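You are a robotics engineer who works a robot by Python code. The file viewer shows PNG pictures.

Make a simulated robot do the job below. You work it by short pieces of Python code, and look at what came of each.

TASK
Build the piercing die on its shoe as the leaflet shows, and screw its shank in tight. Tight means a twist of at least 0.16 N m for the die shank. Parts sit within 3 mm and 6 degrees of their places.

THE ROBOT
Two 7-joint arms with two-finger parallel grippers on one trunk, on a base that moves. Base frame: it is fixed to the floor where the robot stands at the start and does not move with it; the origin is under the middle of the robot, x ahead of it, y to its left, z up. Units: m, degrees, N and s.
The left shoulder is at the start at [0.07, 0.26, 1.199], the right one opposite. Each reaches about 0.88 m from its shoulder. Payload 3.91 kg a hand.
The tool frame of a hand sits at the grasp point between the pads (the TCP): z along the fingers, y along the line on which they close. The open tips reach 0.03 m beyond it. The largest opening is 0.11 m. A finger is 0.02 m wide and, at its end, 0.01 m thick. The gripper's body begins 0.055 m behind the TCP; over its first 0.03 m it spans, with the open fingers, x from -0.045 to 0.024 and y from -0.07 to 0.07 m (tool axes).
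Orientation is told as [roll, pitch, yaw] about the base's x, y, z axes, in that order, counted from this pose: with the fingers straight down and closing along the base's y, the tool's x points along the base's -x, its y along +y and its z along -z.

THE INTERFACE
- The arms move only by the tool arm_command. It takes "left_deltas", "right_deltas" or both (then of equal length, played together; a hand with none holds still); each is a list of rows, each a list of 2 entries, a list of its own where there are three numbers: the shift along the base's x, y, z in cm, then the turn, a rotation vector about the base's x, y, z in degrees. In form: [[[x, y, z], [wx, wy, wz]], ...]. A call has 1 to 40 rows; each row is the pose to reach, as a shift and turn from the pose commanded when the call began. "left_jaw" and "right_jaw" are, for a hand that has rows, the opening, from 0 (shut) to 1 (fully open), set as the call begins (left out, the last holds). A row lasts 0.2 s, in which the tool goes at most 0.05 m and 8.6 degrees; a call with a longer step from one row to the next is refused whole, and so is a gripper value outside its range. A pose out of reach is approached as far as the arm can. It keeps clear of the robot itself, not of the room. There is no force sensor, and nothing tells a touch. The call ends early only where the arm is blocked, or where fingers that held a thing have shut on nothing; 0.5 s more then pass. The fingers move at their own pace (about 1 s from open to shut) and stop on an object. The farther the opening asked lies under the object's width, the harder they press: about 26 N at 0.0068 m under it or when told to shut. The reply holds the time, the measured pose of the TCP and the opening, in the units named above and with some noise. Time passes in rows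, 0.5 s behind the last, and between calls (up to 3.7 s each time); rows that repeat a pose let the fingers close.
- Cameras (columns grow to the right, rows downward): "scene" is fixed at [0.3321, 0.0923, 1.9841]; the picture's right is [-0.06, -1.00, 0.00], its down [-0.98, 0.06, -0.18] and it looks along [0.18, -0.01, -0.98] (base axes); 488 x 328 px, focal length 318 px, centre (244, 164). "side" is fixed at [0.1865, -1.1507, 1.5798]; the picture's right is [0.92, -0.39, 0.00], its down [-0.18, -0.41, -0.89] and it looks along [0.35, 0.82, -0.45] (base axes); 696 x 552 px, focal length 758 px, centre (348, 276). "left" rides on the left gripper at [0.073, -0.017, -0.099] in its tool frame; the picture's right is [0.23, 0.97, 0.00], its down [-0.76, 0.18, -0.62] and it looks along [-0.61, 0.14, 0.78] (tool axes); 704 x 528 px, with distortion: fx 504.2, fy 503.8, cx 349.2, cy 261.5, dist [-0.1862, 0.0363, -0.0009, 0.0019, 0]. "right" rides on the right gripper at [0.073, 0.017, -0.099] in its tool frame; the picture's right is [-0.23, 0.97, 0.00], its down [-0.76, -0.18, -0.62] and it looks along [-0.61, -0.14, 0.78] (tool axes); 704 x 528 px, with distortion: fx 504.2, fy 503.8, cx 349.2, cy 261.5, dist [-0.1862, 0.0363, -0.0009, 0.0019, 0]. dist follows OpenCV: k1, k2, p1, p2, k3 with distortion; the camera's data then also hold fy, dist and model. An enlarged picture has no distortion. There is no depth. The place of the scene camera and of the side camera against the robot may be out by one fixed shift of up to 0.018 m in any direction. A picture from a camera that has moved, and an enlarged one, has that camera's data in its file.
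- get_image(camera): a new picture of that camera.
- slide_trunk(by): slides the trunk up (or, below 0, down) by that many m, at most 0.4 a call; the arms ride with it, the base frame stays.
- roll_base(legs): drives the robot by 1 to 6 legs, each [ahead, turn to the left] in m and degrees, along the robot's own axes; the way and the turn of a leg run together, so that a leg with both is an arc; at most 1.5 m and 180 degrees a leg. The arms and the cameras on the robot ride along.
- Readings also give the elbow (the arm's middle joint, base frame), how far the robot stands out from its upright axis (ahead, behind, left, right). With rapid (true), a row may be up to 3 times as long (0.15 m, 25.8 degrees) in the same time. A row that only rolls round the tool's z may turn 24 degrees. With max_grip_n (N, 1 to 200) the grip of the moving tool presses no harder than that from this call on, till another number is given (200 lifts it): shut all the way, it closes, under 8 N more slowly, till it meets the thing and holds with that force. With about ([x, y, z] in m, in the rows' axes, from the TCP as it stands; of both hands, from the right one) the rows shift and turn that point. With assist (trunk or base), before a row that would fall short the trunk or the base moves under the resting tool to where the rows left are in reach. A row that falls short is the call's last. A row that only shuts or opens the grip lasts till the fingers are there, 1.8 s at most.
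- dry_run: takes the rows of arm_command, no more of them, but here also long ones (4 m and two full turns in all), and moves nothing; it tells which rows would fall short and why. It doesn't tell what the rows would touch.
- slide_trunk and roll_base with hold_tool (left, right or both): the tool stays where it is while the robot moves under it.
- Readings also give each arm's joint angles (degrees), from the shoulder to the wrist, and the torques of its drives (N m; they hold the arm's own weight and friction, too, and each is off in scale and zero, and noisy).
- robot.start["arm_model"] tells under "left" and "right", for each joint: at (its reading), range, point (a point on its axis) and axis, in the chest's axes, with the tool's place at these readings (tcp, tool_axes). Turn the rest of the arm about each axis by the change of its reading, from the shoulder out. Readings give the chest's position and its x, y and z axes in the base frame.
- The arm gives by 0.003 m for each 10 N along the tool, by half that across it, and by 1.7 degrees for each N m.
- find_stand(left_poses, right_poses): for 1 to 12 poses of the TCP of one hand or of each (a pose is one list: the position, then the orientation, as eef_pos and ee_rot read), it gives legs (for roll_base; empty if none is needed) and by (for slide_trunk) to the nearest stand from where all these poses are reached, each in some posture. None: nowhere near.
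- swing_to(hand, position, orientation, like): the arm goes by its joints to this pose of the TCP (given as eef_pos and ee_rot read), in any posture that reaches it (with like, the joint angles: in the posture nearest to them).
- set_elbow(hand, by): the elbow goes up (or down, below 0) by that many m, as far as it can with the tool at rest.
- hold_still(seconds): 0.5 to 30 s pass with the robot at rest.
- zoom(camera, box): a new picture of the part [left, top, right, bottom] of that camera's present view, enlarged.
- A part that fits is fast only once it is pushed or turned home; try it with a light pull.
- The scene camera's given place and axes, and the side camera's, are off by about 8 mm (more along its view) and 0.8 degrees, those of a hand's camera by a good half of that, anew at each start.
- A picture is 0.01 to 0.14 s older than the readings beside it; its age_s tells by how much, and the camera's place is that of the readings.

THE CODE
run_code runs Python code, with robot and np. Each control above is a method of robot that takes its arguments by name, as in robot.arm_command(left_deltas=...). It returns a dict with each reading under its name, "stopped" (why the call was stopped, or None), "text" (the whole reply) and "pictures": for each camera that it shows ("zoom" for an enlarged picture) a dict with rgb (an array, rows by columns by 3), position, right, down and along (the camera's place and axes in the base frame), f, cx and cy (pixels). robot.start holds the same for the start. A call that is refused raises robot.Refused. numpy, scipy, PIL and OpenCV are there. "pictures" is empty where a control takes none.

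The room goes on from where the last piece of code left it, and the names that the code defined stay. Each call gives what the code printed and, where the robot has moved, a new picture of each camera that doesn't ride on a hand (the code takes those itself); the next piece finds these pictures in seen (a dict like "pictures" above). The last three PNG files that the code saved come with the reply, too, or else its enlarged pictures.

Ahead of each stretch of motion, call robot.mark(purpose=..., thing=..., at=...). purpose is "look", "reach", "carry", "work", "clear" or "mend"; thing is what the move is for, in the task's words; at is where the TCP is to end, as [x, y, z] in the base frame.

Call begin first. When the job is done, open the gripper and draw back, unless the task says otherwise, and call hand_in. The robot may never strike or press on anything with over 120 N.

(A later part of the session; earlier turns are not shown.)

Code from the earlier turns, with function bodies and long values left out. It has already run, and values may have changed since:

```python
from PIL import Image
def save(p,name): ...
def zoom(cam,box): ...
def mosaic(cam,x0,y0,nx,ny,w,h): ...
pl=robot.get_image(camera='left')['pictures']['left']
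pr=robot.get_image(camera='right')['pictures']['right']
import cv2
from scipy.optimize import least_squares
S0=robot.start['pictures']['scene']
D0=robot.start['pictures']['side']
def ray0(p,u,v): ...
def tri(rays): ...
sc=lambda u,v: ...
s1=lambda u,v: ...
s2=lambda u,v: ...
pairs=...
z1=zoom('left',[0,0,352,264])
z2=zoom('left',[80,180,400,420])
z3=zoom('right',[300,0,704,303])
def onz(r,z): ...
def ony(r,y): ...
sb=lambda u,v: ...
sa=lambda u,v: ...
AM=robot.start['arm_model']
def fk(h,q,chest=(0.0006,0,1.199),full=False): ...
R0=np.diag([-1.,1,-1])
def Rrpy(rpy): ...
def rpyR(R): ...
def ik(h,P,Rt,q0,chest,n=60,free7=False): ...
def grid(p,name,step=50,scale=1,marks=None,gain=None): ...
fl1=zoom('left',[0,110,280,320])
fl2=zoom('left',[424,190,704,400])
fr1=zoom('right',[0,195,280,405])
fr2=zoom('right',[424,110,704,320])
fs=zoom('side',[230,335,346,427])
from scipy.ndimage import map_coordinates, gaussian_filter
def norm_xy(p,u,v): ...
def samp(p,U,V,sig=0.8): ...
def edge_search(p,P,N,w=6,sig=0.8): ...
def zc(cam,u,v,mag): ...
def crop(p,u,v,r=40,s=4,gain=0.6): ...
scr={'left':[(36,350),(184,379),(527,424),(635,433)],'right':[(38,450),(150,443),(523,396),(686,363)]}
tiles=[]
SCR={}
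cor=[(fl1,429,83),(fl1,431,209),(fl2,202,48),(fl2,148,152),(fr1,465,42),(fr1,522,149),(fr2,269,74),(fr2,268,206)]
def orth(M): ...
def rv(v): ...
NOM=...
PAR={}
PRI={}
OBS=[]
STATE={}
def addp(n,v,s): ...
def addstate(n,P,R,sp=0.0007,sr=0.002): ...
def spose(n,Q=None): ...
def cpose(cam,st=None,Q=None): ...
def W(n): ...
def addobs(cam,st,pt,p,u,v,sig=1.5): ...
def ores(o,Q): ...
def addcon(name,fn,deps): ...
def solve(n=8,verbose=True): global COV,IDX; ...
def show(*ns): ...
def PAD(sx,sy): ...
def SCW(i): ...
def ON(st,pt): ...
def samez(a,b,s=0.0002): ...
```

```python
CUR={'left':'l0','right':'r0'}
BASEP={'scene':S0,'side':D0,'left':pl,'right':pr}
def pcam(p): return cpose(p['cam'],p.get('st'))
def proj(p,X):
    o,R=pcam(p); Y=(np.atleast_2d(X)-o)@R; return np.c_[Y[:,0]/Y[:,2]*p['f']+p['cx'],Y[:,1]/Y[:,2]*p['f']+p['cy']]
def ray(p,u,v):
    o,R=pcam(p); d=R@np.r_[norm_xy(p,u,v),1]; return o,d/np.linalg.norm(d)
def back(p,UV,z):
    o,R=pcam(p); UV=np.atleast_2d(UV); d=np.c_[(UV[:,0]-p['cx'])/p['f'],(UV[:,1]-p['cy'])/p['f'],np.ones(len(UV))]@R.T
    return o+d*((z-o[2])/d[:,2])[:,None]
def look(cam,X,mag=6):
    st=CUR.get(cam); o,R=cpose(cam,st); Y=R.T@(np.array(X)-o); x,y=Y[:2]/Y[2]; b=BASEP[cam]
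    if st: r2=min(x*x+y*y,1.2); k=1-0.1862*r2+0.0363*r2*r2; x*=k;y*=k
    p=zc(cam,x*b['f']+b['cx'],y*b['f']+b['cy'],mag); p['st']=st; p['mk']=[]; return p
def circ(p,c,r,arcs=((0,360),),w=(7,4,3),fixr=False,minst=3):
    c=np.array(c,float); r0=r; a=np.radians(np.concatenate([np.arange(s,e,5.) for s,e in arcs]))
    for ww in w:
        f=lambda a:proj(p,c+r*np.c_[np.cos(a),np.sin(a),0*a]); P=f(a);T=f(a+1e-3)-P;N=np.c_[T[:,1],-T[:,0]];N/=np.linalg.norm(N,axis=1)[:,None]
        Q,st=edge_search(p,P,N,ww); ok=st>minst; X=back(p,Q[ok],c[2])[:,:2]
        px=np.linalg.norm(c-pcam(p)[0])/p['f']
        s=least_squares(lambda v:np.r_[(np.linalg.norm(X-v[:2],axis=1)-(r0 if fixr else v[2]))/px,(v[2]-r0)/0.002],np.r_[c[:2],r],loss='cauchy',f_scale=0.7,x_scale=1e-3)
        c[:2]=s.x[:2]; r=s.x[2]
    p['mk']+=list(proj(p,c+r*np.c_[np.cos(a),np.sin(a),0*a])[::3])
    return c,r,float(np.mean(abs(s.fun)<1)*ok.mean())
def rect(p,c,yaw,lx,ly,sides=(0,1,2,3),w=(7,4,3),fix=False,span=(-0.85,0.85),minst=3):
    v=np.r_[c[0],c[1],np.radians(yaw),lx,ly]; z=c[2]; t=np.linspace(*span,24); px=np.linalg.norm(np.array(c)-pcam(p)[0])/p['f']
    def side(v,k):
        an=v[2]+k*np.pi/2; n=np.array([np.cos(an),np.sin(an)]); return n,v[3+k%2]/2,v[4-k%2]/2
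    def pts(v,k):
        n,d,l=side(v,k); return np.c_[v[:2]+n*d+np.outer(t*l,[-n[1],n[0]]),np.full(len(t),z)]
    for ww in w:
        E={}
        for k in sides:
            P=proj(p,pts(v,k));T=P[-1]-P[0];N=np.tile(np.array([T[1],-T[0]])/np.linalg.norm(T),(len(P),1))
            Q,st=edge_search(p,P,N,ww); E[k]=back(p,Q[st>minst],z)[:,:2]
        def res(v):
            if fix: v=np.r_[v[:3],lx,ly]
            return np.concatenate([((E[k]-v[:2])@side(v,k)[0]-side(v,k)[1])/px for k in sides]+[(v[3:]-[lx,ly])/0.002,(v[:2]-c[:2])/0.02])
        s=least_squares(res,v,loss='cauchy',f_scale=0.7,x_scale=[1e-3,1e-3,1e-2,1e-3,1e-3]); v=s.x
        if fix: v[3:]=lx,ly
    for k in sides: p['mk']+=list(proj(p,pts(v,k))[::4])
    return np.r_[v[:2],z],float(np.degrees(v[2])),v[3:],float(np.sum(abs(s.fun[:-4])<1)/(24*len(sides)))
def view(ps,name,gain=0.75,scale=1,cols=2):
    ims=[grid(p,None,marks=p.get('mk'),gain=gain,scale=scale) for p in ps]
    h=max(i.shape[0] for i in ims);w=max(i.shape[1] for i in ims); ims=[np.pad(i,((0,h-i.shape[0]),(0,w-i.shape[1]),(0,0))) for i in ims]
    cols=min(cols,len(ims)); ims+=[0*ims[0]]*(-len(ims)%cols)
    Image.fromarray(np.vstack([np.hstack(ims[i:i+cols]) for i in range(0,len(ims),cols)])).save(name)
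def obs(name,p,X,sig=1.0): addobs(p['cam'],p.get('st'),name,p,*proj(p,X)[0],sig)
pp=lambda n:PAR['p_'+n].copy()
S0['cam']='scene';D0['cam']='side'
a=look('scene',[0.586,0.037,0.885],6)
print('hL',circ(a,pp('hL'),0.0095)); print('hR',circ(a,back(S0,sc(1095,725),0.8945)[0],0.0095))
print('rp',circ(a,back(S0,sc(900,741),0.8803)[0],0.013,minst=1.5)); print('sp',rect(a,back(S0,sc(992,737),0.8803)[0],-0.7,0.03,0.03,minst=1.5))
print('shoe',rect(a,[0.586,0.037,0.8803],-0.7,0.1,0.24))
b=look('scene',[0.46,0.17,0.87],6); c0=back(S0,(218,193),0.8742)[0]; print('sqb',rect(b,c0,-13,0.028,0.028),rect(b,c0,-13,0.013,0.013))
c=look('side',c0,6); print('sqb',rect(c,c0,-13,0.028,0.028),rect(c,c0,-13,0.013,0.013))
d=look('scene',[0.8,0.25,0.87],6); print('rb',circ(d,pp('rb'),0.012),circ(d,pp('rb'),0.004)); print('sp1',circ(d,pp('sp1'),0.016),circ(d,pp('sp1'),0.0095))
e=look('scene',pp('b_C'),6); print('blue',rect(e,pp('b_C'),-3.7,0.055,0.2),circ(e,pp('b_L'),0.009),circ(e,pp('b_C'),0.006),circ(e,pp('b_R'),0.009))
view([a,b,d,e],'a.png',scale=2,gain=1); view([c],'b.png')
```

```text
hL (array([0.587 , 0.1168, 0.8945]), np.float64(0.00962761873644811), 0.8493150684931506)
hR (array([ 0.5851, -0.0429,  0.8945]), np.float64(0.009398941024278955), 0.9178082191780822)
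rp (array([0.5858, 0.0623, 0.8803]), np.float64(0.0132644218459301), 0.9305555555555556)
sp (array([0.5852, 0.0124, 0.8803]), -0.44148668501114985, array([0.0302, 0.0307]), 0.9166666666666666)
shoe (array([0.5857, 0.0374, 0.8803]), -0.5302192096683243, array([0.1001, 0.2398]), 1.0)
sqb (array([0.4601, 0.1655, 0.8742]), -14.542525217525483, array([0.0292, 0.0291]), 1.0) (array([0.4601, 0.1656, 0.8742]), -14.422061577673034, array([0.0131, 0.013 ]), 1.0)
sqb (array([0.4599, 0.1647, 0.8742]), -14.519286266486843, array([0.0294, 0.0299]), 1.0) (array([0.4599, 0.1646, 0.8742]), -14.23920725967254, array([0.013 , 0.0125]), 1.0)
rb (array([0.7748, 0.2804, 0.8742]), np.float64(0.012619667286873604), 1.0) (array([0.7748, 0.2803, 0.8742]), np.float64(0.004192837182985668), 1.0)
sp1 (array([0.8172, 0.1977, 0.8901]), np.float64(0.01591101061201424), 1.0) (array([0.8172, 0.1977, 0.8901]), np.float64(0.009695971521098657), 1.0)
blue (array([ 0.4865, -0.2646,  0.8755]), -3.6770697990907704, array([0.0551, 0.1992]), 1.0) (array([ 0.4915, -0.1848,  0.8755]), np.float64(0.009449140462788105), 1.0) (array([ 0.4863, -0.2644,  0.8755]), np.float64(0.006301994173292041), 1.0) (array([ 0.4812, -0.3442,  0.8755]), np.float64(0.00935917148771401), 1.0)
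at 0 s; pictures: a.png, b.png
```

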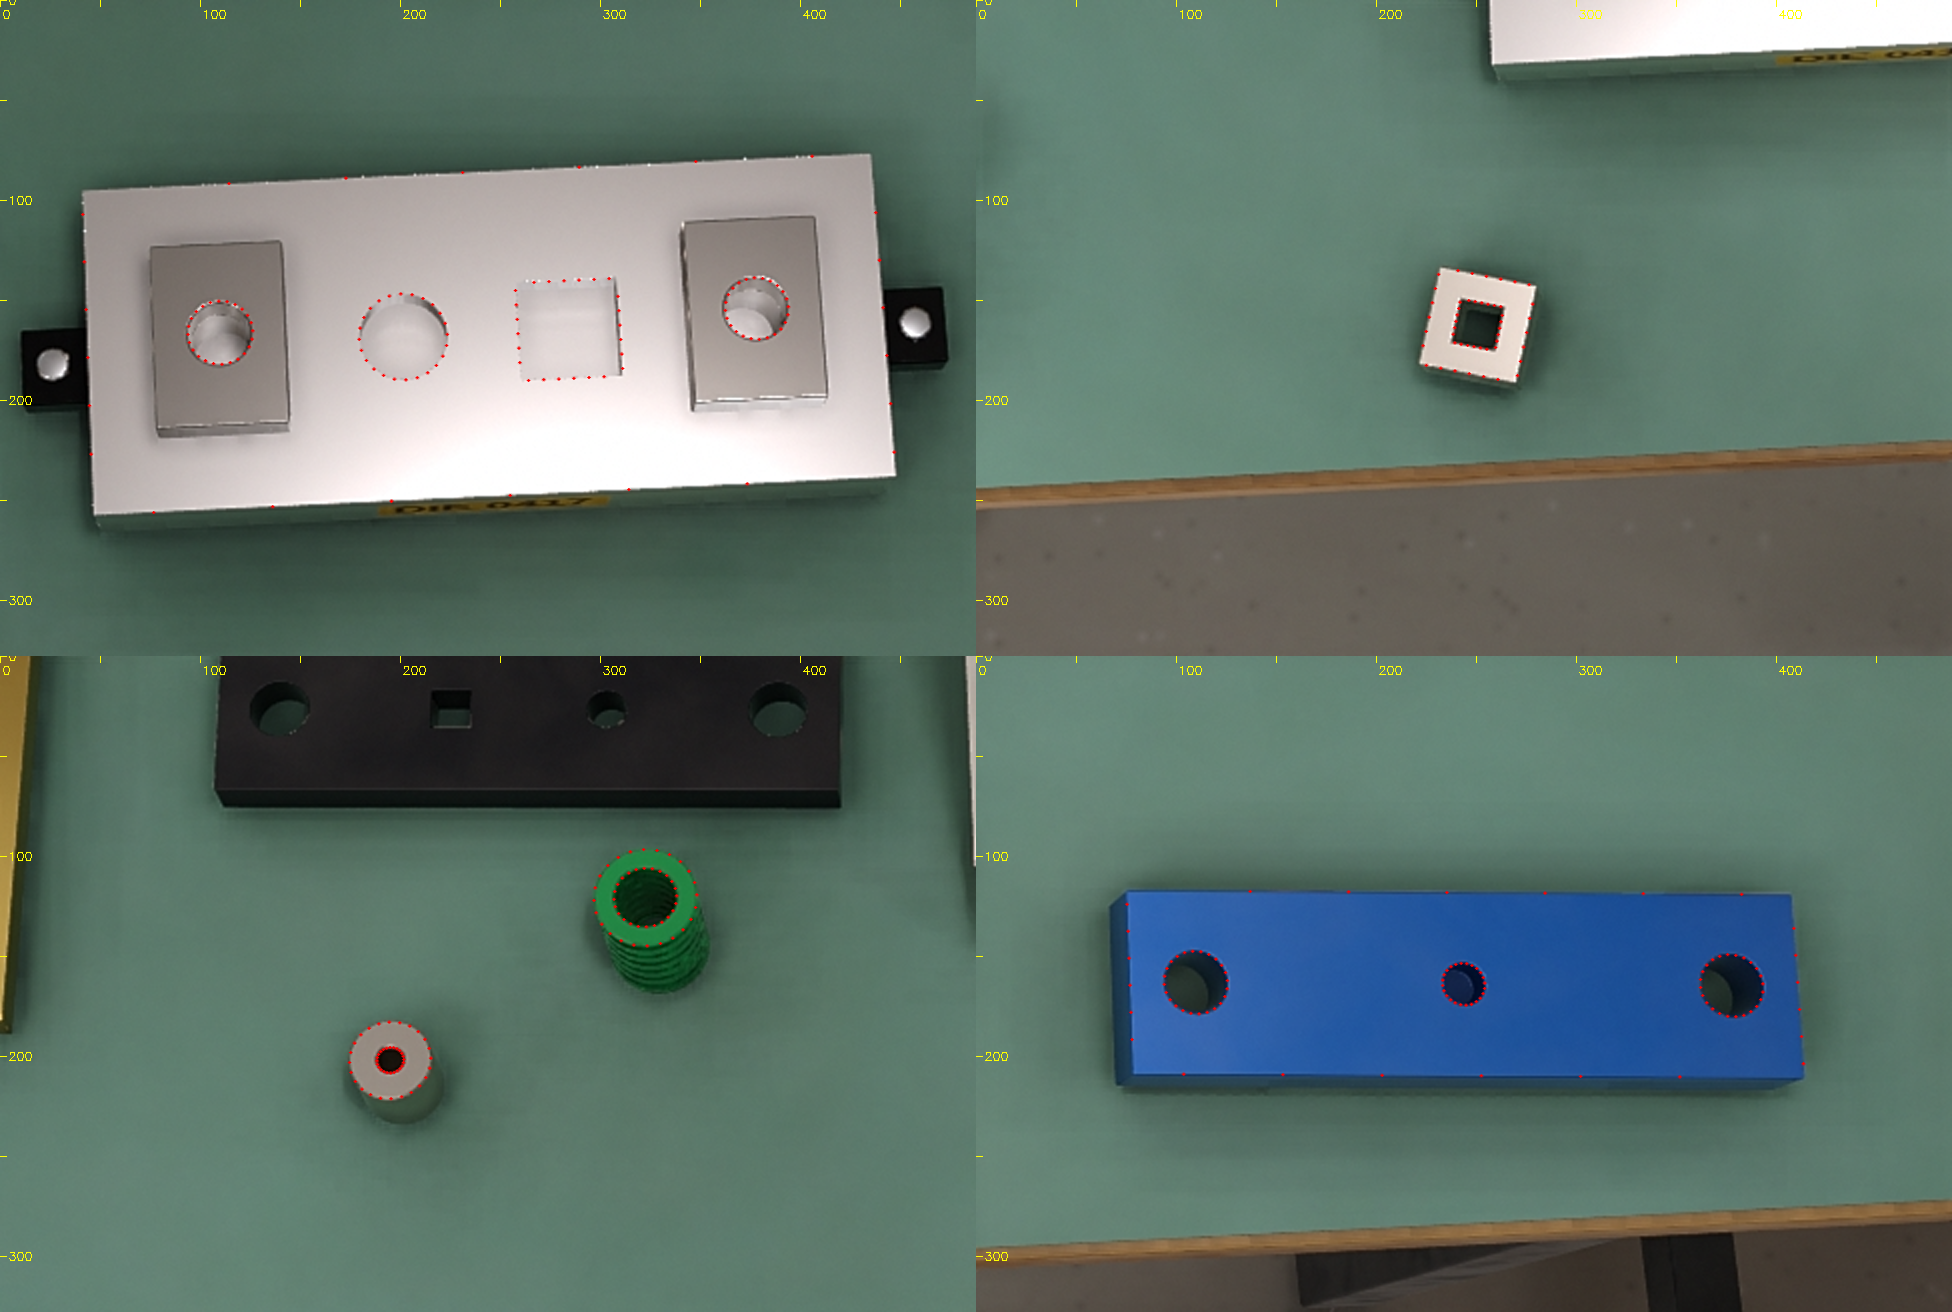

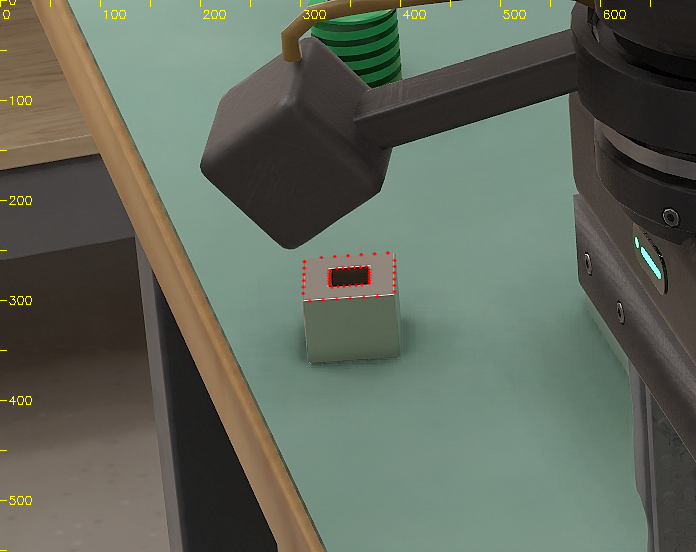

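```python
def drop(name,cam,st='any'):
    OBS[:]=[o for o in OBS if not(o['name']==name and o['cam']==cam and (st=='any' or o['st']==st))]
RAD={'y_near':.0094,'y_far':.0094,'y_rd':.0042,'k_L':.0094,'k_rd':.006,'rb':.0042,'sp1':.0097,'sp2':.0097,'b_L':.0094,'b_C':.0063,'b_R':.0094,'hL':.0095}
def refit(cam,n,mag=6,arcs=((0,360),),sig=0.8,p=None):
    p=p or look(cam,pp(n),mag); c,r,q=circ(p,pp(n),RAD[n],arcs)
    print(cam,n,((c-pp(n))*1000).round(2),round(r*1000,2),round(q,2))
    if q>0.7: drop(n,cam,p['st']); obs(n,p,c,sig)
    return p
for n in RAD: refit('scene',n)
for n in ['y_near','y_far','y_rd','k_L','k_rd','rb','sp1','b_L','b_R']: refit('side',n)
for n in ['y_near','rb','sp1','hL']: refit('left',n,3)
for n in ['b_R','b_C']: refit('right',n,3)
obs('hR',a,[0.5851,-0.0429,0.8945]);obs('rp',a,[0.5858,0.0623,0.8803]);obs('sp',a,[0.5852,0.0124,0.8803]);obs('shoeC',a,[0.5857,0.0374,0.8803],0.4)
obs('sqb',b,[0.4601,0.16555,0.8742],0.7);obs('sqb',c,[0.4599,0.16465,0.8742],0.7); samez('sqb','rb')
RAD.update(hR=.0095,rp=.01325)
addp('shoe',[0.5857,0.0374,0.8803,-0.0093,0.014],[.01,.01,.01,.02,.003])
def shoept(Q,x,y,top=0):
    s=Q['shoe'];cs,sn=np.cos(s[3]),np.sin(s[3]); return np.array([s[0]+cs*x-sn*y,s[1]+sn*x+cs*y,s[2]+top*s[4]])
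for n,loc in {'hL':(0,.08,1),'hR':(0,-.08,1),'rp':(0,.025,0),'sp':(0,-.025,0),'shoeC':(0,0,0),'shoe_FR':(.05,-.12,0),'shoe_FL':(.05,.12,0),'shoe_NL':(-.05,.12,0)}.items():
    addcon('on'+n,(lambda n,loc:lambda Q:(Q['p_'+n]-shoept(Q,*loc))/0.0001)(n,loc),['p_'+n,'shoe'])
solve(); show('c_scene','c_side','c_left','c_right','shoe','p_sqb','p_rb','pad')
# stand search
def comfort(h,P,chest):
    best=None;rg=np.array(AM[h]['range'],float)
    q,e=ik(h,P,R0,AM[h]['at'],chest,free7=True,n=40); return q,e
print('r map, left, straight ahead of the shoulder')
for dz in (-0.15,-0.25,-0.32,-0.4,-0.45,-0.5):
    print(dz,[(r,int(comfort('left',np.array([0.07+r,0.26,dz]),np.zeros(3))[0][3]),int(1000*comfort('left',np.array([0.07+r,0.26,dz]),np.zeros(3))[1])) for r in (0.18,0.21,0.24,0.27,0.3,0.58,0.61,0.64,0.66)])
```

```text
scene y_near [-0.2  0.1  0. ] 8.95 1.0
scene y_far [-0.13  0.01  0.  ] 8.98 1.0
scene y_rd [-0.2  0.1  0. ] 3.94 1.0
scene k_L [-0.36  0.48  0.  ] 9.3 0.86
scene k_rd [-0.23  0.21  0.  ] 6.2 0.77
scene rb [-0.31 -0.01  0.  ] 4.13 1.0
scene sp1 [-0.07  0.11  0.  ] 9.72 1.0
scene sp2 [-0.45  0.02  0.  ] 9.73 1.0
scene b_L [-0.1  -0.08  0.  ] 9.47 1.0
scene b_C [0.   0.03 0.  ] 6.3 1.0
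scene b_R [ 0.   -0.12  0.  ] 9.38 1.0
scene hL [0.07 0.02 0.  ] 9.61 0.81
side y_near [-0.18 -0.13  0.  ] 9.09 1.0
side y_far [ 0.09 -0.29  0.  ] 9.08 1.0
side y_rd [-0.01 -0.21  0.  ] 4.09 1.0
side k_L [-0.09 -0.18  0.  ] 9.33 0.99
side k_rd [-0.16 -0.56  0.  ] 6.31 0.99
side rb [-0.25 -1.02  0.  ] 3.9 1.0
side sp1 [-0.22 -1.06  0.  ] 9.51 0.99
side b_L [-0.15 -0.26  0.  ] 9.44 0.97
side b_R [-0.   -0.25  0.  ] 9.46 0.93
left y_near [0.41 0.02 0.  ] 9.03 1.0
left rb [0.29 0.03 0.  ] 4.01 1.0
left sp1 [0.33 0.06 0.  ] 9.49 1.0
left hL [0.16 0.   0.  ] 9.53 0.97
right b_R [ 0.1  -0.27  0.  ] 9.49 1.0
right b_C [ 0.09 -0.15  0.  ] 6.36 0.93
rms 0.38 bad []
c_scene [-0.0016 -0.0051  0.0143 -0.0066 -0.0173  0.004 ] +- [0.0042 0.0038 0.0021 0.0031 0.0039 0.0016]
c_side [ 0.0044 -0.0028  0.0044  0.005  -0.0052 -0.0034] +- [0.0018 0.0021 0.0019 0.0015 0.0014 0.0015]
c_left [ 0.0066  0.0011 -0.0055 -0.0057 -0.0021 -0.0024] +- [0.0005 0.0003 0.0006 0.0012 0.0028 0.0015]
c_right [ 0.0029 -0.0008 -0.0004 -0.0005  0.0009  0.0035] +- [0.0004 0.0003 0.0006 0.0011 0.0024 0.0015]
shoe [ 0.586   0.0373  0.88   -0.012   0.0145] +- [0.0009 0.0008 0.0011 0.0026 0.0007]
p_sqb [0.4604 0.1657 0.8734] +- [0.001  0.0009 0.0013]
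p_rb [0.776  0.2807 0.8734] +- [0.0013 0.001  0.0013]
pad [0.0097 0.0555 0.0301] +- [0.0001 0.0002 0.0004]
r map, left, straight ahead of the shoulder
-0.15 [(0.18, 144, 83), (0.21, 144, 58), (0.24, 144, 33), (0.27, 144, 8), (0.3, 140, 0), (0.58, 63, 0), (0.61, 47, 0), (0.64, 37, 13), (0.66, 43, 33)]
-0.25 [(0.18, 144, 79), (0.21, 144, 54), (0.24, 144, 30), (0.27, 144, 5), (0.3, 140, 0), (0.58, 65, 0), (0.61, 51, 0), (0.64, 31, 0), (0.66, 38, 19)]
-0.32 [(0.18, 144, 54), (0.21, 144, 31), (0.24, 144, 9), (0.27, 141, 0), (0.3, 135, 0), (0.58, 62, 0), (0.61, 48, 0), (0.64, 26, 0), (0.66, 16, 22)]
-0.4 [(0.18, 144, 6), (0.21, 141, 0), (0.24, 137, 0), (0.27, 131, 0), (0.3, 126, 0), (0.58, 54, 0), (0.61, 37, 0), (0.64, 31, 13), (0.66, 17, 34)]
-0.45 [(0.18, 137, 0), (0.21, 133, 0), (0.24, 129, 0), (0.27, 124, 0), (0.3, 119, 0), (0.58, 46, 0), (0.61, 23, 0), (0.64, 26, 27), (0.66, 27, 45)]
-0.5 [(0.18, 128, 0), (0.21, 124, 0), (0.24, 121, 0), (0.27, 116, 0), (0.3, 112, 0), (0.58, 32, 0), (0.61, 14, 17), (0.64, 26, 42), (0.66, 24, 62)]
at 0 s; pictures: 103_zoom.png, 104_zoom.png, 105_zoom.png
```

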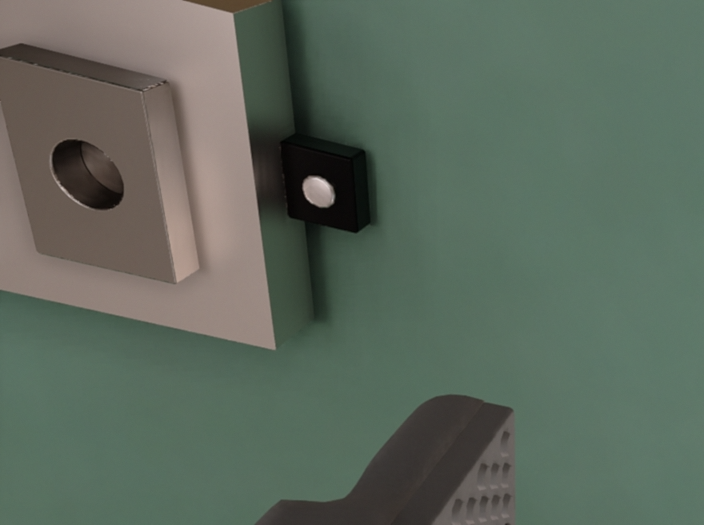

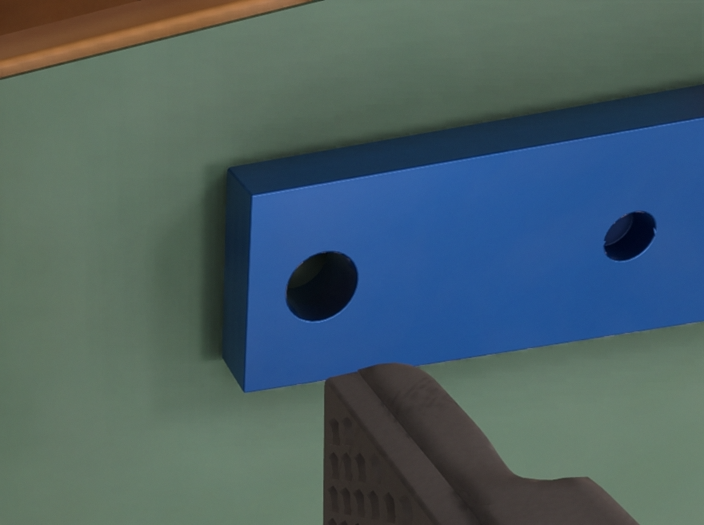

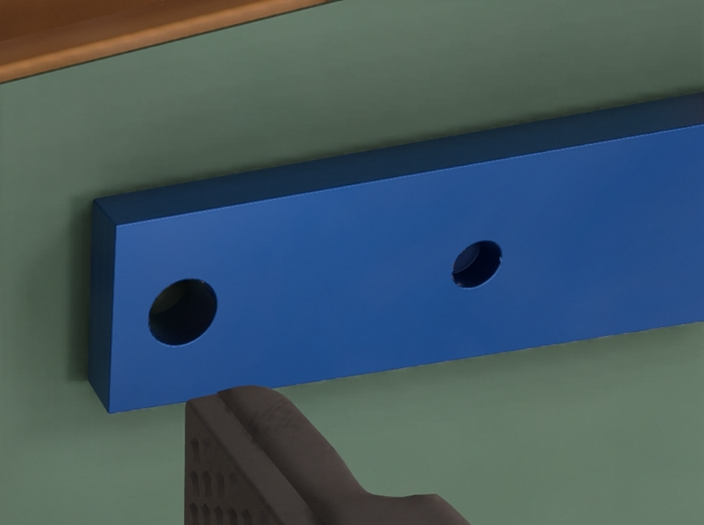

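```python
foot=onz(ray(D0,*sb(343,498)),0); shelf=ony(ray(D0,*sb(352,346)),foot[1]); print('foot',foot,'shelf',shelf, onz(ray(D0,*sb(427,551)),shelf[2]))
for z in (0.15,0.25): print(z,onz(ray(S0,*sa(312,149)),z),onz(ray(S0,*sa(217,260)),z),onz(ray(S0,*sa(417,248)),z))
print('table far corner',tri([ray(S0,*sc(20,63)),ray(D0,*s1(1290,47))]))
print('leaflet TL',tri([ray(S0,226+3.5,16+7.0),ray(D0,380+459/6,160+41/6)]),'TR',tri([ray(S0,226+137.3,16+5.0),ray(D0,380+1254/6,160+527/6)]),'BL',tri([ray(S0,226+6.6,16+85.0),ray(D0,380+25/6,160+812/6)]))
Image.fromarray(np.hstack([np.pad(grid(zoom('scene',[60,0,182,82]),None),((0,224),(0,0),(0,0))),grid(zoom('side',[330,80,504,218]),None)])).save('a.png')
def simrun(h,wps,stand,chz):
    P0,Rr0=STATE[h[0]+'0']; Rz=rv([0,0,-np.radians(stand[2])]); rows=[]
    for w in wps:
        dz=w[4] if len(w)>4 else chz
        P=Rz@(np.array(w[:3])-[stand[0],stand[1],0])-[0,0,dz-1.199]
        rows.append([list((P-P0)*100),[0,0,w[3]-stand[2]]])
    print(robot.dry_run(**{h+'_deltas':rows})['text'])
stand=(0.168,0.115,-15)
simrun('left',[(0.776,0.281,0.95,-90),(0.776,0.281,0.89,-90),(0.586,0.062,0.95,-90),(0.586,0.062,0.91,-90),(0.46,0.166,0.93,-104),(0.46,0.166,0.89,-104),(0.586,0.012,0.95,-90),(0.902,0.425,0.95,-184),(0.902,0.425,0.884,-184),(0.902,0.425,0.95,-184),(0.586,0.037,1.05,-90),(0.586,0.037,0.92,-90),(0.586,0.037,1.05,-90),(0.817,0.198,0.9,-90),(0.585,-0.043,1.06,-90),(0.585,-0.043,0.95,-90)],stand,1.30)
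simrun('left',[(0.585,-0.043,1.06,-90,1.38),(0.506,0.341,0.95,-90,1.38),(0.506,0.341,0.895,-90,1.38),(0.587,0.117,1.06,-90,1.38),(0.896,0.235,0.95,-93),(0.896,0.235,0.884,-93),(0.896,0.235,0.96,-93),(0.72,0.24,1.05,-180),(0.586,0.037,1.05,-270),(0.586,0.037,0.96,-270)],stand,1.28)
simrun('right',[(0.713,-0.183,1.07,90),(0.713,-0.183,0.98,90),(0.587,0.117,1.05,90),(0.587,0.117,0.98,90),(0.585,-0.043,1.07,90),(0.711,-0.403,0.93,90),(0.711,-0.403,1.05,90),(0.486,-0.264,0.97,86),(0.486,-0.264,0.885,86),(0.586,0.037,1.07,90),(0.586,0.037,1.03,180),(0.586,0.037,1.03,270),(0.586,0.037,1.03,330),(0.586,0.037,1.03,200),(0.586,0.037,1.03,90),(0.586,0.037,1.03,20)],stand,1.28)
```

```text
foot [0.4512 0.5136 0.    ] shelf [0.491  0.5136 0.3019] [0.4791 0.0617 0.3019]
0.15 [ 0.2832 -0.0102  0.15  ] [-0.0041  0.277   0.15  ] [-0.0062 -0.2872  0.15  ]
0.25 [ 0.2857 -0.005   0.25  ] [0.014  0.2668 0.25  ] [ 0.012  -0.2669  0.25  ]
table far corner (array([1.0357, 0.5582, 0.8501]), [np.float64(0.00022545423177975686), np.float64(0.00022545423177983083)])
leaflet TL (array([0.9607, 0.0902, 1.1146]), [np.float64(0.00042790909501604795), np.float64(0.0004279090950161497)]) TR (array([ 0.9455, -0.329 ,  1.1137]), [np.float64(8.014824100025051e-05), np.float64(8.014824100033344e-05)]) BL (array([0.8112, 0.0961, 0.8543]), [np.float64(0.00038437887454051357), np.float64(0.00038437887454054274)])
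every row is in reach
every row is in reach
right hand would fall short: row 1, 2, 3, 4, 5, 6, 7, 8, 9, 10, 11, 12, 13, 14, 15, 16 (row 1: joint 1, 2 at its end (1 is at the shoulder); short by 0.143 m and 37.0 degrees; another posture of the arm reaches the last pose; with assist the robot looks for a place from which the rows are in reach)
at 0 s; pictures: scene, side, a.png
```

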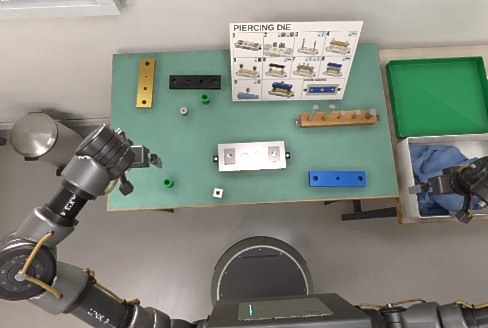

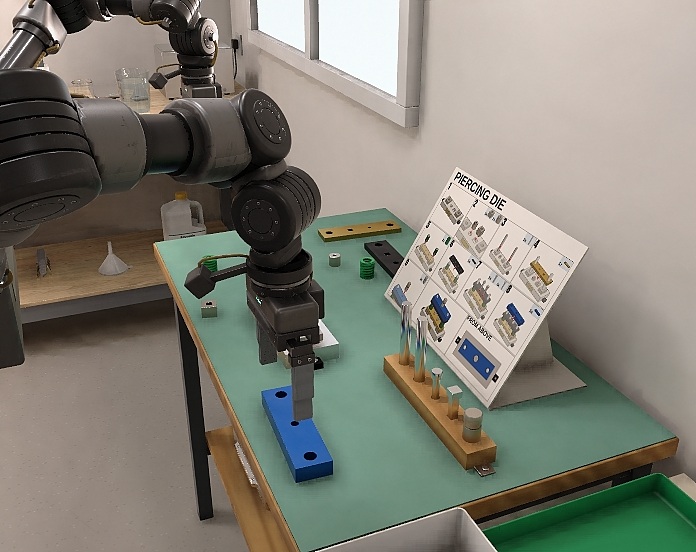

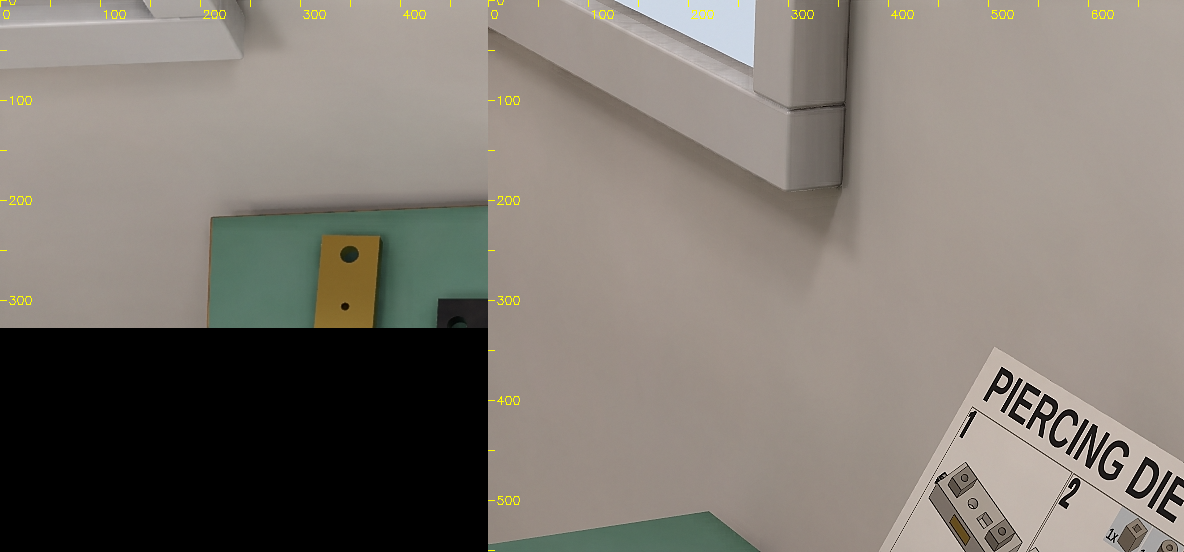

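```python
wc=tri([ray(S0,60+241/4,59/4),ray(D0,330+297/4,80+190/4)]);print('window',wc,'wall',ony(ray(D0,330+354/4,80+186/4),wc[0][1]))
def torobot(P,stand): return rv([0,0,-np.radians(stand[2])])@(np.array(P,float)-[stand[0],stand[1],0])
Pt=torobot([0.713,-0.183,1.11],stand);print(Pt)
rng=np.random.default_rng(0);rg=np.array(AM['right']['range']);sol=[]
ch=np.array([0,0,1.29])
for i in range(60):
    q,e=ik('right',Pt,Rrpy([0,0,105]),rng.uniform(rg[:,0],rg[:,1]),ch,n=80)
    if e==0: sol.append(q)
for q in sorted(sol,key=lambda q:q[0]): print(q.round(),fk('right',q,ch,True)[2][3].round(2))
```

```text
window (array([1.0201, 0.4354, 1.1011]), [np.float64(0.0005600950558179003), np.float64(0.0005600950558175118)]) wall [1.0593 0.4354 1.0998]
[ 0.6036 -0.1468  1.11  ]
[ 106.   13. -105.   73.  -84.   18.   44.] [ 0.43 -0.31  1.39]
[ 106.   13. -105.   73.  -84.   18.   44.] [ 0.43 -0.31  1.39]
[ 106.   13. -105.   73.  -84.   18.   44.] [ 0.43 -0.31  1.39]
[ 107.   12. -107.   74.  -82.   20.   45.] [ 0.43 -0.31  1.39]
[ 110.   12. -112.   75.  -77.   23.   47.] [ 0.43 -0.31  1.41]
[ 119.    8. -133.   81.  -55.   34.   58.] [ 0.41 -0.29  1.46]
[ 124.    3. -147.   84.  -38.   39.   67.] [ 0.4  -0.26  1.48]
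[ 124.    3. -147.   84.  -38.   39.   67.] [ 0.4  -0.26  1.48]
at 0 s; pictures: none, as the robot has not moved
```

```python
LOG=[]
def fkr(h,r):
    P,R=fk(h,r[h+'_joint angles'],np.zeros(3)); A=orth(np.array(r['chest axes']).T); return np.array(r['chest position'])+A@P,orth(A@R)
def rep(r,hs=('left','right')):
    global LAST; LAST=r; LOG.append(r)
    print('t',r['clock'],'stopped',r['stopped'],'chest',r['chest position'],r['chest axes'][0],r['robot x, y, heading'])
    for h in hs:
        P,R=fkr(h,r); print(h,r[h+'_eef_pos'],r[h+'_ee_rot'],'gap',r[h+'_finger_gap'],'fk',P,rpyR(R).round(2),'\n   q',r[h+'_joint angles'],'tq',r[h+'_joint torques'])
robot.mark(purpose='reach',thing='parts of the piercing die on the table',at=[0.604,-0.147,1.11])
r=robot.slide_trunk(by=0.09); rep(r)
r=robot.swing_to(hand='right',position=[0.6036,-0.1468,1.11],orientation=[0,0,105],like=[115,10,-123,78,-66,29,52]); rep(r); print(r['text'])
```

```text
t 1.7 stopped None chest [0.0007, -0.0001, 1.2885] [1.0, 0.0, -0.0007] [0.0001, -0.0016, -0.2]
left [0.5188, 0.3653, 1.252] [0.0, 0.0, -0.1] gap 0.1101 fk [0.5183 0.3635 1.252 ] [-0.01  0.02 -0.03] 
   q [137.6, 37.5, -127.3, 94.0, -83.5, 35.5, 136.2] tq [27.37, -5.8, 8.31, -2.47, -0.2, 0.13, -0.18]
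right [0.4095, -0.4641, 1.2065] [0.1, 0.1, 0.1] gap 0.1102 fk [ 0.4089 -0.4646  1.2067] [-0.03  0.12 -0.11] 
   q [-20.2, 128.0, 24.5, 115.7, -72.6, 31.2, 135.6] tq [10.76, 9.06, 7.5, -5.44, -0.3, 0.22, -0.01]
t 6.8 stopped None chest [-0.0003, 0.0002, 1.2899] [1.0, 0.0, -0.0002] [0.0001, -0.0016, -0.2]
left [0.518, 0.3644, 1.2521] [0.0, 0.0, -0.1] gap 0.1101 fk [0.5174 0.3645 1.2534] [-0.03 -0.09  0.04] 
   q [137.6, 37.6, -127.3, 94.0, -83.5, 35.4, 136.2] tq [26.19, -6.14, 8.57, -2.63, -0.1, 0.11, -0.08]
right [0.6051, -0.1452, 1.1097] [0.0, -0.1, 105.0] gap 0.1102 fk [ 0.603  -0.1468  1.1109] [  0.05  -0.1  105.16] 
   q [113.7, 10.6, -120.8, 77.7, -69.2, 28.3, 50.8] tq [20.62, -1.11, 7.03, -4.75, -0.29, 0.2, -0.05]
clock: 6.8
left_eef_pos: [0.518, 0.3644, 1.2521]
left_ee_rot: [0.0, 0.0, -0.1]
left_finger_gap: 0.1101
left_joint angles: [137.6, 37.6, -127.3, 94.0, -83.5, 35.4, 136.2]
left_joint torques: [26.19, -6.14, 8.57, -2.63, -0.1, 0.11, -0.08]
left_elbow: [0.2974, 0.4719, 1.5093]
right_eef_pos: [0.6051, -0.1452, 1.1097]
right_ee_rot: [0.0, -0.1, 105.0]
right_finger_gap: 0.1102
right_joint angles: [113.7, 10.6, -120.8, 77.7, -69.2, 28.3, 50.8]
right_joint torques: [20.62, -1.11, 7.03, -4.75, -0.29, 0.2, -0.05]
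right_elbow: [0.4219, -0.3027, 1.4239]
trunk travel left (down, up): [-0.799, 0.141]
robot x, y, heading: [0.0001, -0.0016, -0.2]
stands out: [0.675, 0.284, 0.555, 0.383]
chest position: [-0.0003, 0.0002, 1.2899]
chest axes: [[1.0, 0.0, -0.0002], [0.0, 1.0, -0.0002], [0.0002, 0.0002, 1.0]]
at 7 s; pictures: scene, side
```

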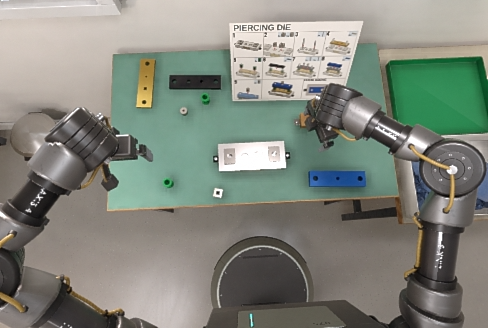

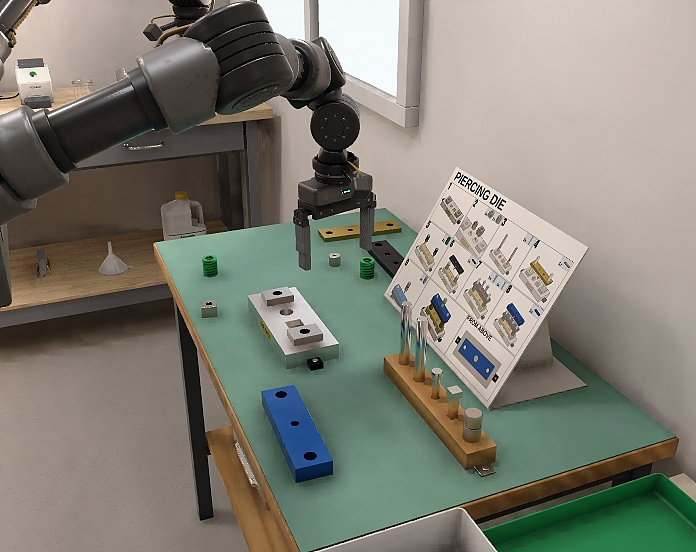

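```python
addstate('r1',[0.6036,-0.1468,1.1097],Rrpy([0,0,105]),0.0006,0.0015); CUR['right']='r1'
def shoeobs(cam,mag,names=('hL','hR','rp','sp'),add=True):
    ps=[]
    for n in names:
        p=look(cam,pp(n),mag)
        if n=='sp':
            c,y,l,q=rect(p,pp(n),np.degrees(PAR['shoe'][3]),0.0305,0.0305,w=(12,5,3)); print(cam,n,((c-pp(n))*1000).round(2),round(y,2),l*1000,round(q,2))
        else:
            c,r,q=circ(p,pp(n),RAD[n],w=(12,5,3)); print(cam,n,((c-pp(n))*1000).round(2),round(r*1000,2),round(q,2))
        if q>0.65 and add: drop(n,cam,p['st']); obs(n,p,c,0.8)
        ps.append(p)
    return ps
pa=shoeobs('side',6,('hL','hR','rp','sp','sp2','b_C'))
pb=shoeobs('right',3,('hL','hR','rp','sp','sp2','b_L'))
full=zc('right',352,264,1);full['st']='r1';full['mk']=[proj(full,PAR[n])[0] for n in PAR if n.startswith('p_')]
view([pa[3],pb[3],pb[1],full],'a.png')
g=robot.get_image(camera='right')['pictures']['right']; Rc=np.c_[g['right'],g['down'],g['along']]; Rt=Rc@NOM['right'][1].T; print('pic pose',g['position']-Rt@NOM['right'][0],rpyR(orth(Rt)))
def simrun2(h,wps,stand,P0,y0):
    rows=[[list((torobot(w[:3],stand)-P0)*100),[0,0,w[3]-stand[2]-y0]] for w in wps]
    print(robot.dry_run(**{h+'_deltas':rows})['text'])
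simrun2('right',[(0.713,-0.183,0.98,90),(0.587,0.117,1.05,90),(0.587,0.117,0.98,90),(0.585,-0.043,1.07,90),(0.711,-0.403,0.93,90),(0.711,-0.403,1.05,90),(0.486,-0.264,0.97,86),(0.486,-0.264,0.885,86),(0.586,0.037,1.07,90),(0.586,0.037,1.03,180),(0.586,0.037,1.03,270),(0.586,0.037,1.03,350),(0.586,0.037,1.03,200),(0.586,0.037,1.03,90),(0.586,0.037,1.03,30)],stand,STATE['r1'][0],105)
```

```text
side hL [-0.33 -0.62  0.  ] 9.33 0.96
side hR [ 0.17 -0.56  0.  ] 9.37 1.0
side rp [-0.19 -0.6   0.  ] 13.21 0.99
side sp [-0.04  1.57  0.  ] -0.51 [30.4608 26.2122] 1.0
side sp2 [-0.39 -0.13  0.  ] 9.49 0.96
side b_C [ 0.02 -0.06  0.  ] 6.36 0.95
right hL [ 0.32 -3.36  0.  ] 9.27 0.97
right hR [ 0.31 -1.62  0.  ] 9.45 0.96
right rp [ 0.42 -2.66  0.  ] 13.15 0.75
right sp [ 0.39 -2.23  0.  ] -0.67 [30.3924 30.3118] 0.86
right sp2 [0. 0. 0.] 9.7 0.0
right b_L [-0.23 -0.96  0.  ] 9.63 0.28
pic pose [ 0.6046 -0.1464  1.1086] [  0.0798  -0.0131 105.2923]
every row is in reach
at 7 s; pictures: scene, side, a.png
```

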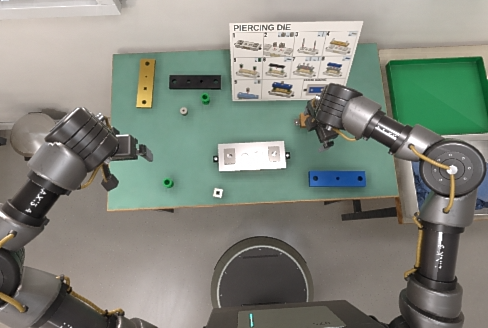

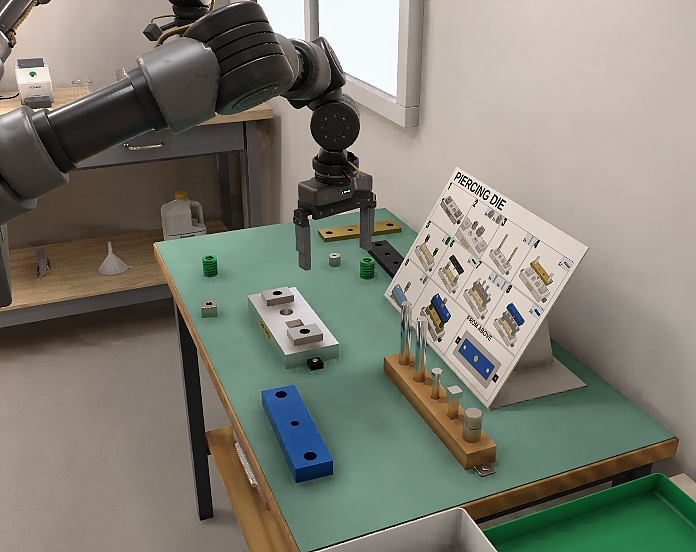

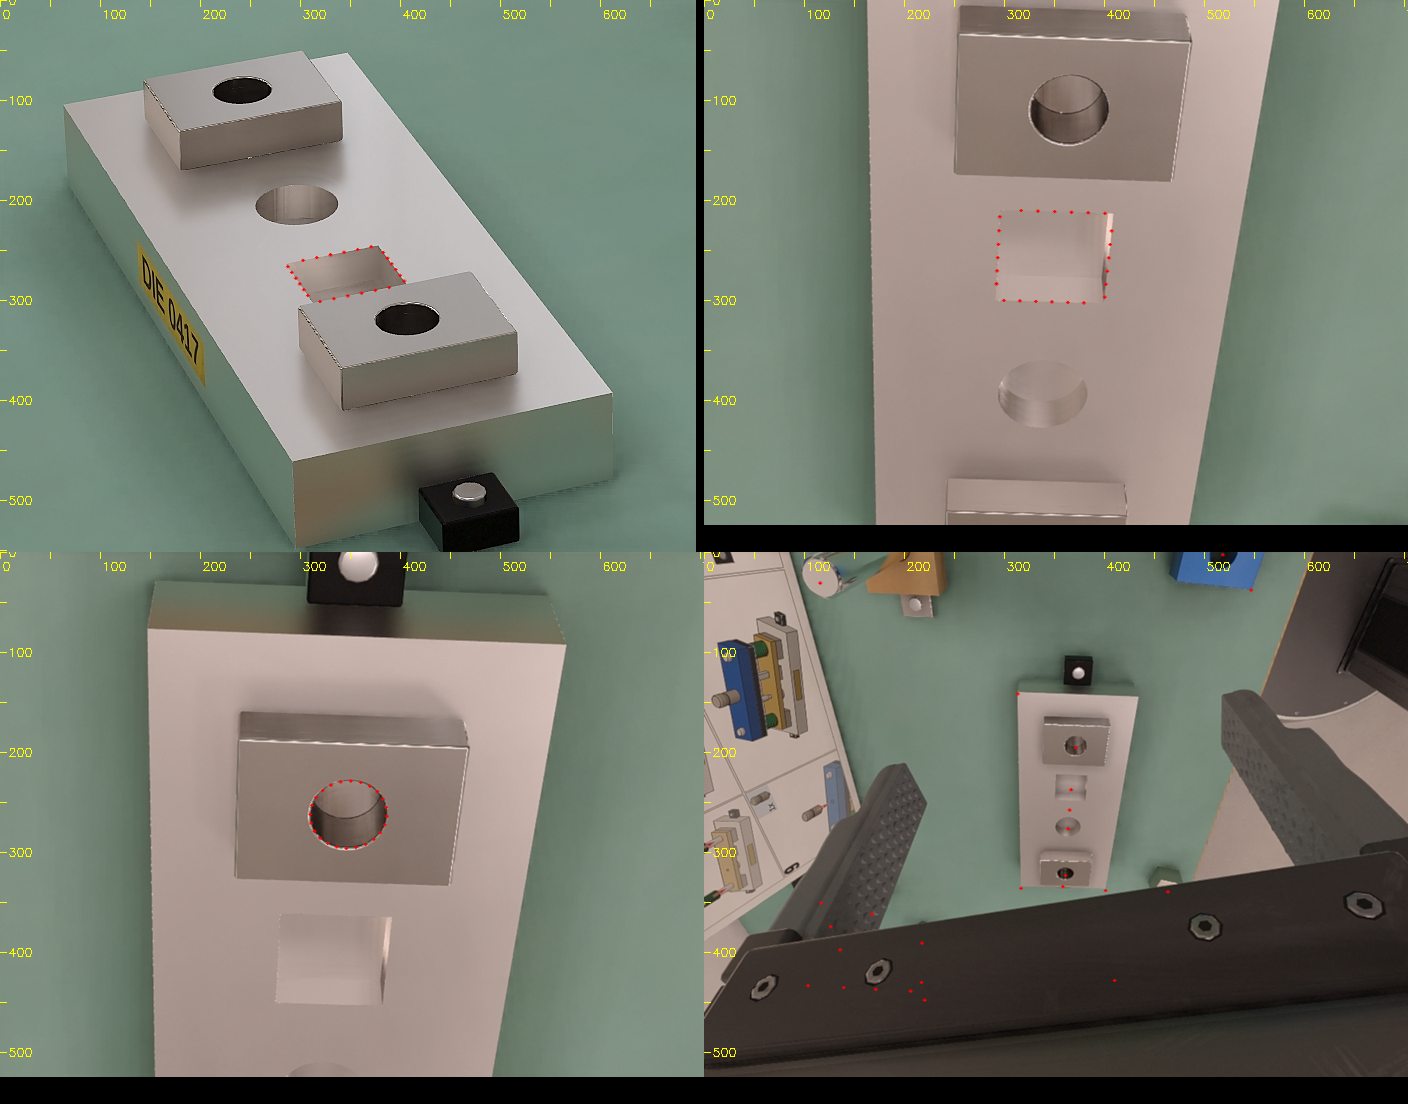

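```python
drop('sp','side')
addstate('l1',STATE['l0'][0]+[0,0,0.09],STATE['l0'][1],0.0006,0.0015); CUR['left']='l1'
shoeobs('left',3,('hL','sp2','rb','y_near','y_far','k_L'))
addobs('side',None,'shoe_FL',pa[3],348,53,1.5);addobs('side',None,'shoe_NL',pa[3],64,105,1.5)
solve(); show('c_scene','c_side','c_left','c_right','shoe','s_r0','s_r1','s_l0','s_l1')
P,R=spose('r1'); q=look('side',P+[0,0,0.01],6)
q['mk']=[proj(q,P+R@(PAR['pad']*[sx,sy,1]))[0] for sx in(1,-1) for sy in (1,-1)]+[proj(q,P+R@SCW(i)[0](PAR))[0] for i in range(4)]
view([q],'a.png',scale=2,gain=0.6)
```

```text
left hL [-0.25 -0.05  0.  ] 9.57 1.0
left sp2 [0. 0. 0.] 9.7 0.0
left rb [-0.01 -0.04  0.  ] 4.1 1.0
left y_near [0.19 0.07 0.  ] 9.02 1.0
left y_far [-0.23 -0.18  0.  ] 8.96 1.0
left k_L [-0.24 -0.31  0.  ] 9.3 0.93
rms 0.36 bad []
c_scene [-0.0026 -0.0066  0.0146 -0.0053 -0.0183  0.0036] +- [0.0038 0.0034 0.0019 0.0028 0.0035 0.0013]
c_side [ 0.0031 -0.0031  0.0045  0.0049 -0.0056 -0.0044] +- [0.0016 0.0017 0.0017 0.0011 0.001  0.0012]
c_left [ 0.0069  0.001  -0.0055 -0.006  -0.0035 -0.0027] +- [0.0004 0.0003 0.0006 0.0011 0.0021 0.0013]
c_right [ 0.0032 -0.0008 -0.0004 -0.0002 -0.0013  0.0035] +- [0.0004 0.0002 0.0006 0.001  0.0018 0.0013]
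shoe [ 0.5865  0.0372  0.8793 -0.0114  0.0146] +- [0.0006 0.0005 0.001  0.0017 0.0002]
s_r0 [-0.0003 -0.     -0.0004  0.0002  0.0013  0.0005] +- [0.0006 0.0006 0.0006 0.0016 0.0016 0.0017]
s_r1 [ 0.0002  0.0001  0.0004  0.0011 -0.0002  0.0001] +- [0.0005 0.0005 0.0006 0.0014 0.0014 0.0013]
s_l0 [ 0.     -0.0001 -0.     -0.0002 -0.     -0.0004] +- [0.0005 0.0006 0.0005 0.0014 0.0015 0.0013]
s_l1 [-0.      0.     -0.0001  0.      0.0002  0.0002] +- [0.0005 0.0005 0.0005 0.0012 0.0012 0.0012]
at 7 s; pictures: a.png
```

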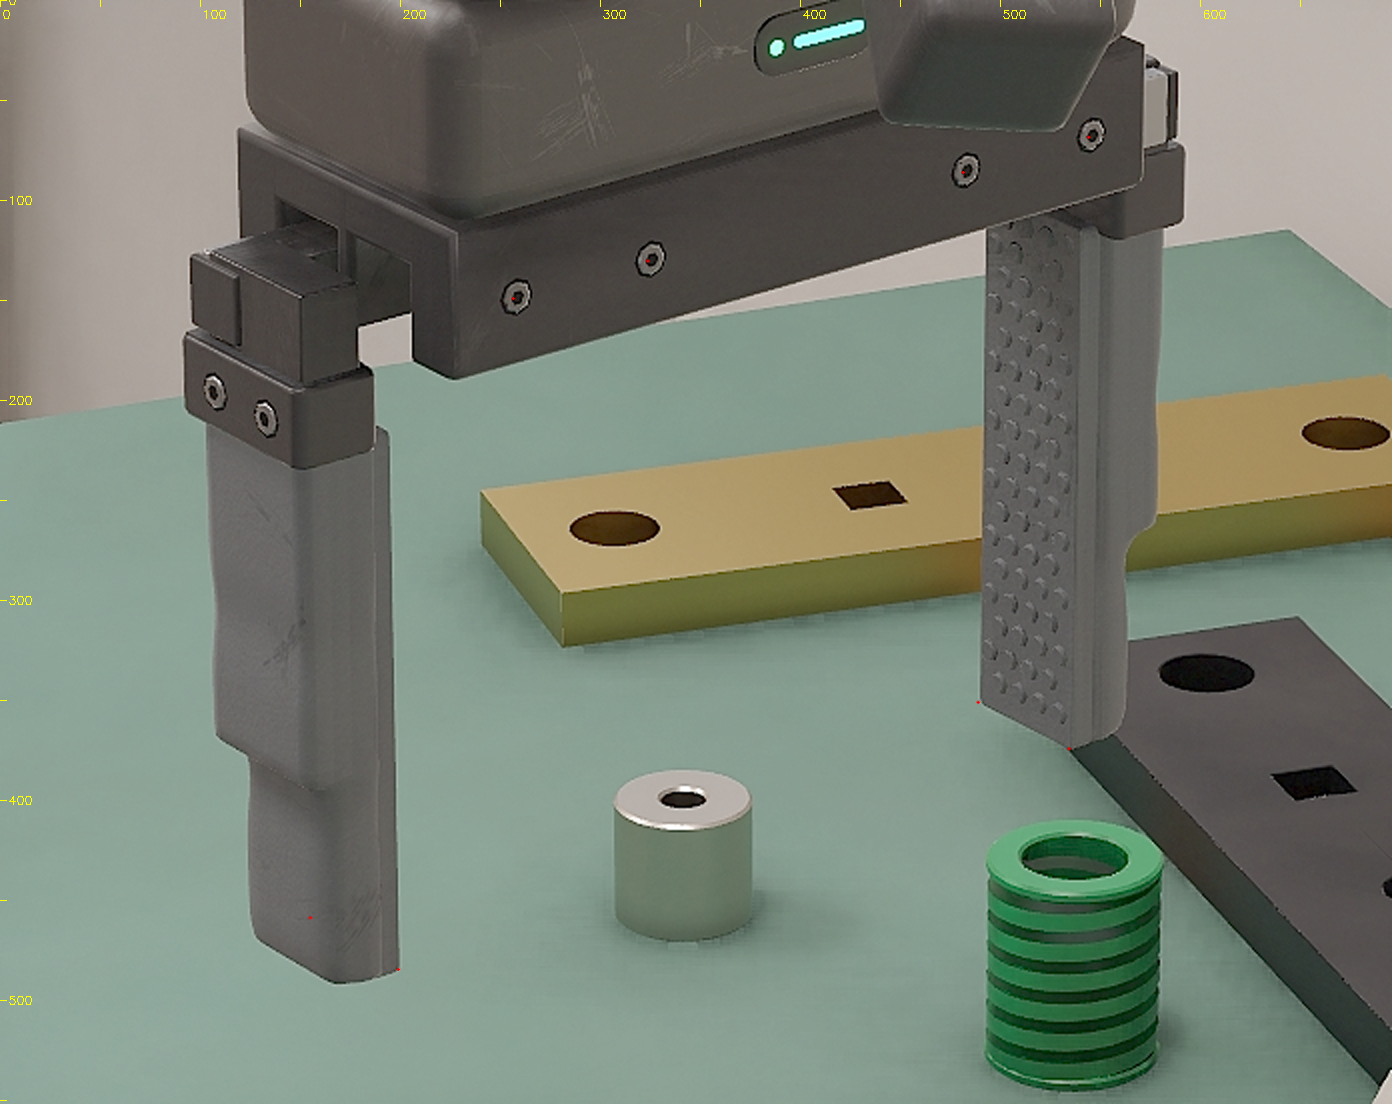

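```python
for i,uv in zip((3,2,1,0),[(516.5,297),(651.5,259),(966,170),(1091.5,134.5)]): addobs('side',None,ON('r1',SCW(i)),q,uv[0]/2,uv[1]/2,0.8)
solve()
robot.mark(purpose='reach',thing='parts of the piercing die on the table',at=[0.763,0.333,1.253])
r=robot.roll_base(legs=[[0,34.4],[0.2036,0],[0,-49.4]]); rep(r); print(r['text'][:300])
```

```text
rms 0.36 bad []
t 12.5 stopped None chest [0.1708, 0.1166, 1.2908] [0.9647, -0.2634, 0.0] [0.1689, 0.1157, -15.6]
left [0.7648, 0.332, 1.2521] [-0.1, 0.0, -15.1] gap 0.1101 fk [0.7657 0.3319 1.2537] [ -0.04  -0.03 -15.25] 
   q [137.5, 37.7, -127.1, 94.1, -83.7, 35.3, 136.2] tq [26.83, -5.46, 8.6, -2.57, 0.03, 0.05, -0.1]
right [0.7136, -0.1833, 1.1093] [0.1, -0.3, 89.8] gap 0.1102 fk [ 0.7144 -0.1837  1.1113] [ 0.11 -0.22 89.85] 
   q [113.5, 10.6, -120.6, 77.5, -69.3, 28.3, 50.7] tq [20.53, -0.61, 6.35, -4.4, -0.32, 0.15, 0.04]
clock: 12.5
left_eef_pos: [0.7648, 0.332, 1.2521]
left_ee_rot: [-0.1, 0.0, -15.1]
left_finger_gap: 0.1101
left_joint angles: [137.5, 37.7, -127.1, 94.1, -83.7, 35.3, 136.2]
left_joint torques: [26.83, -5.46, 8.6, -2.57, 0.03, 0.05, -0.1]
left_elbow: [0.5803, 0.4917, 1.5095]
right_eef_pos: [0.7136, -
at 12 s; pictures: scene, side
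```

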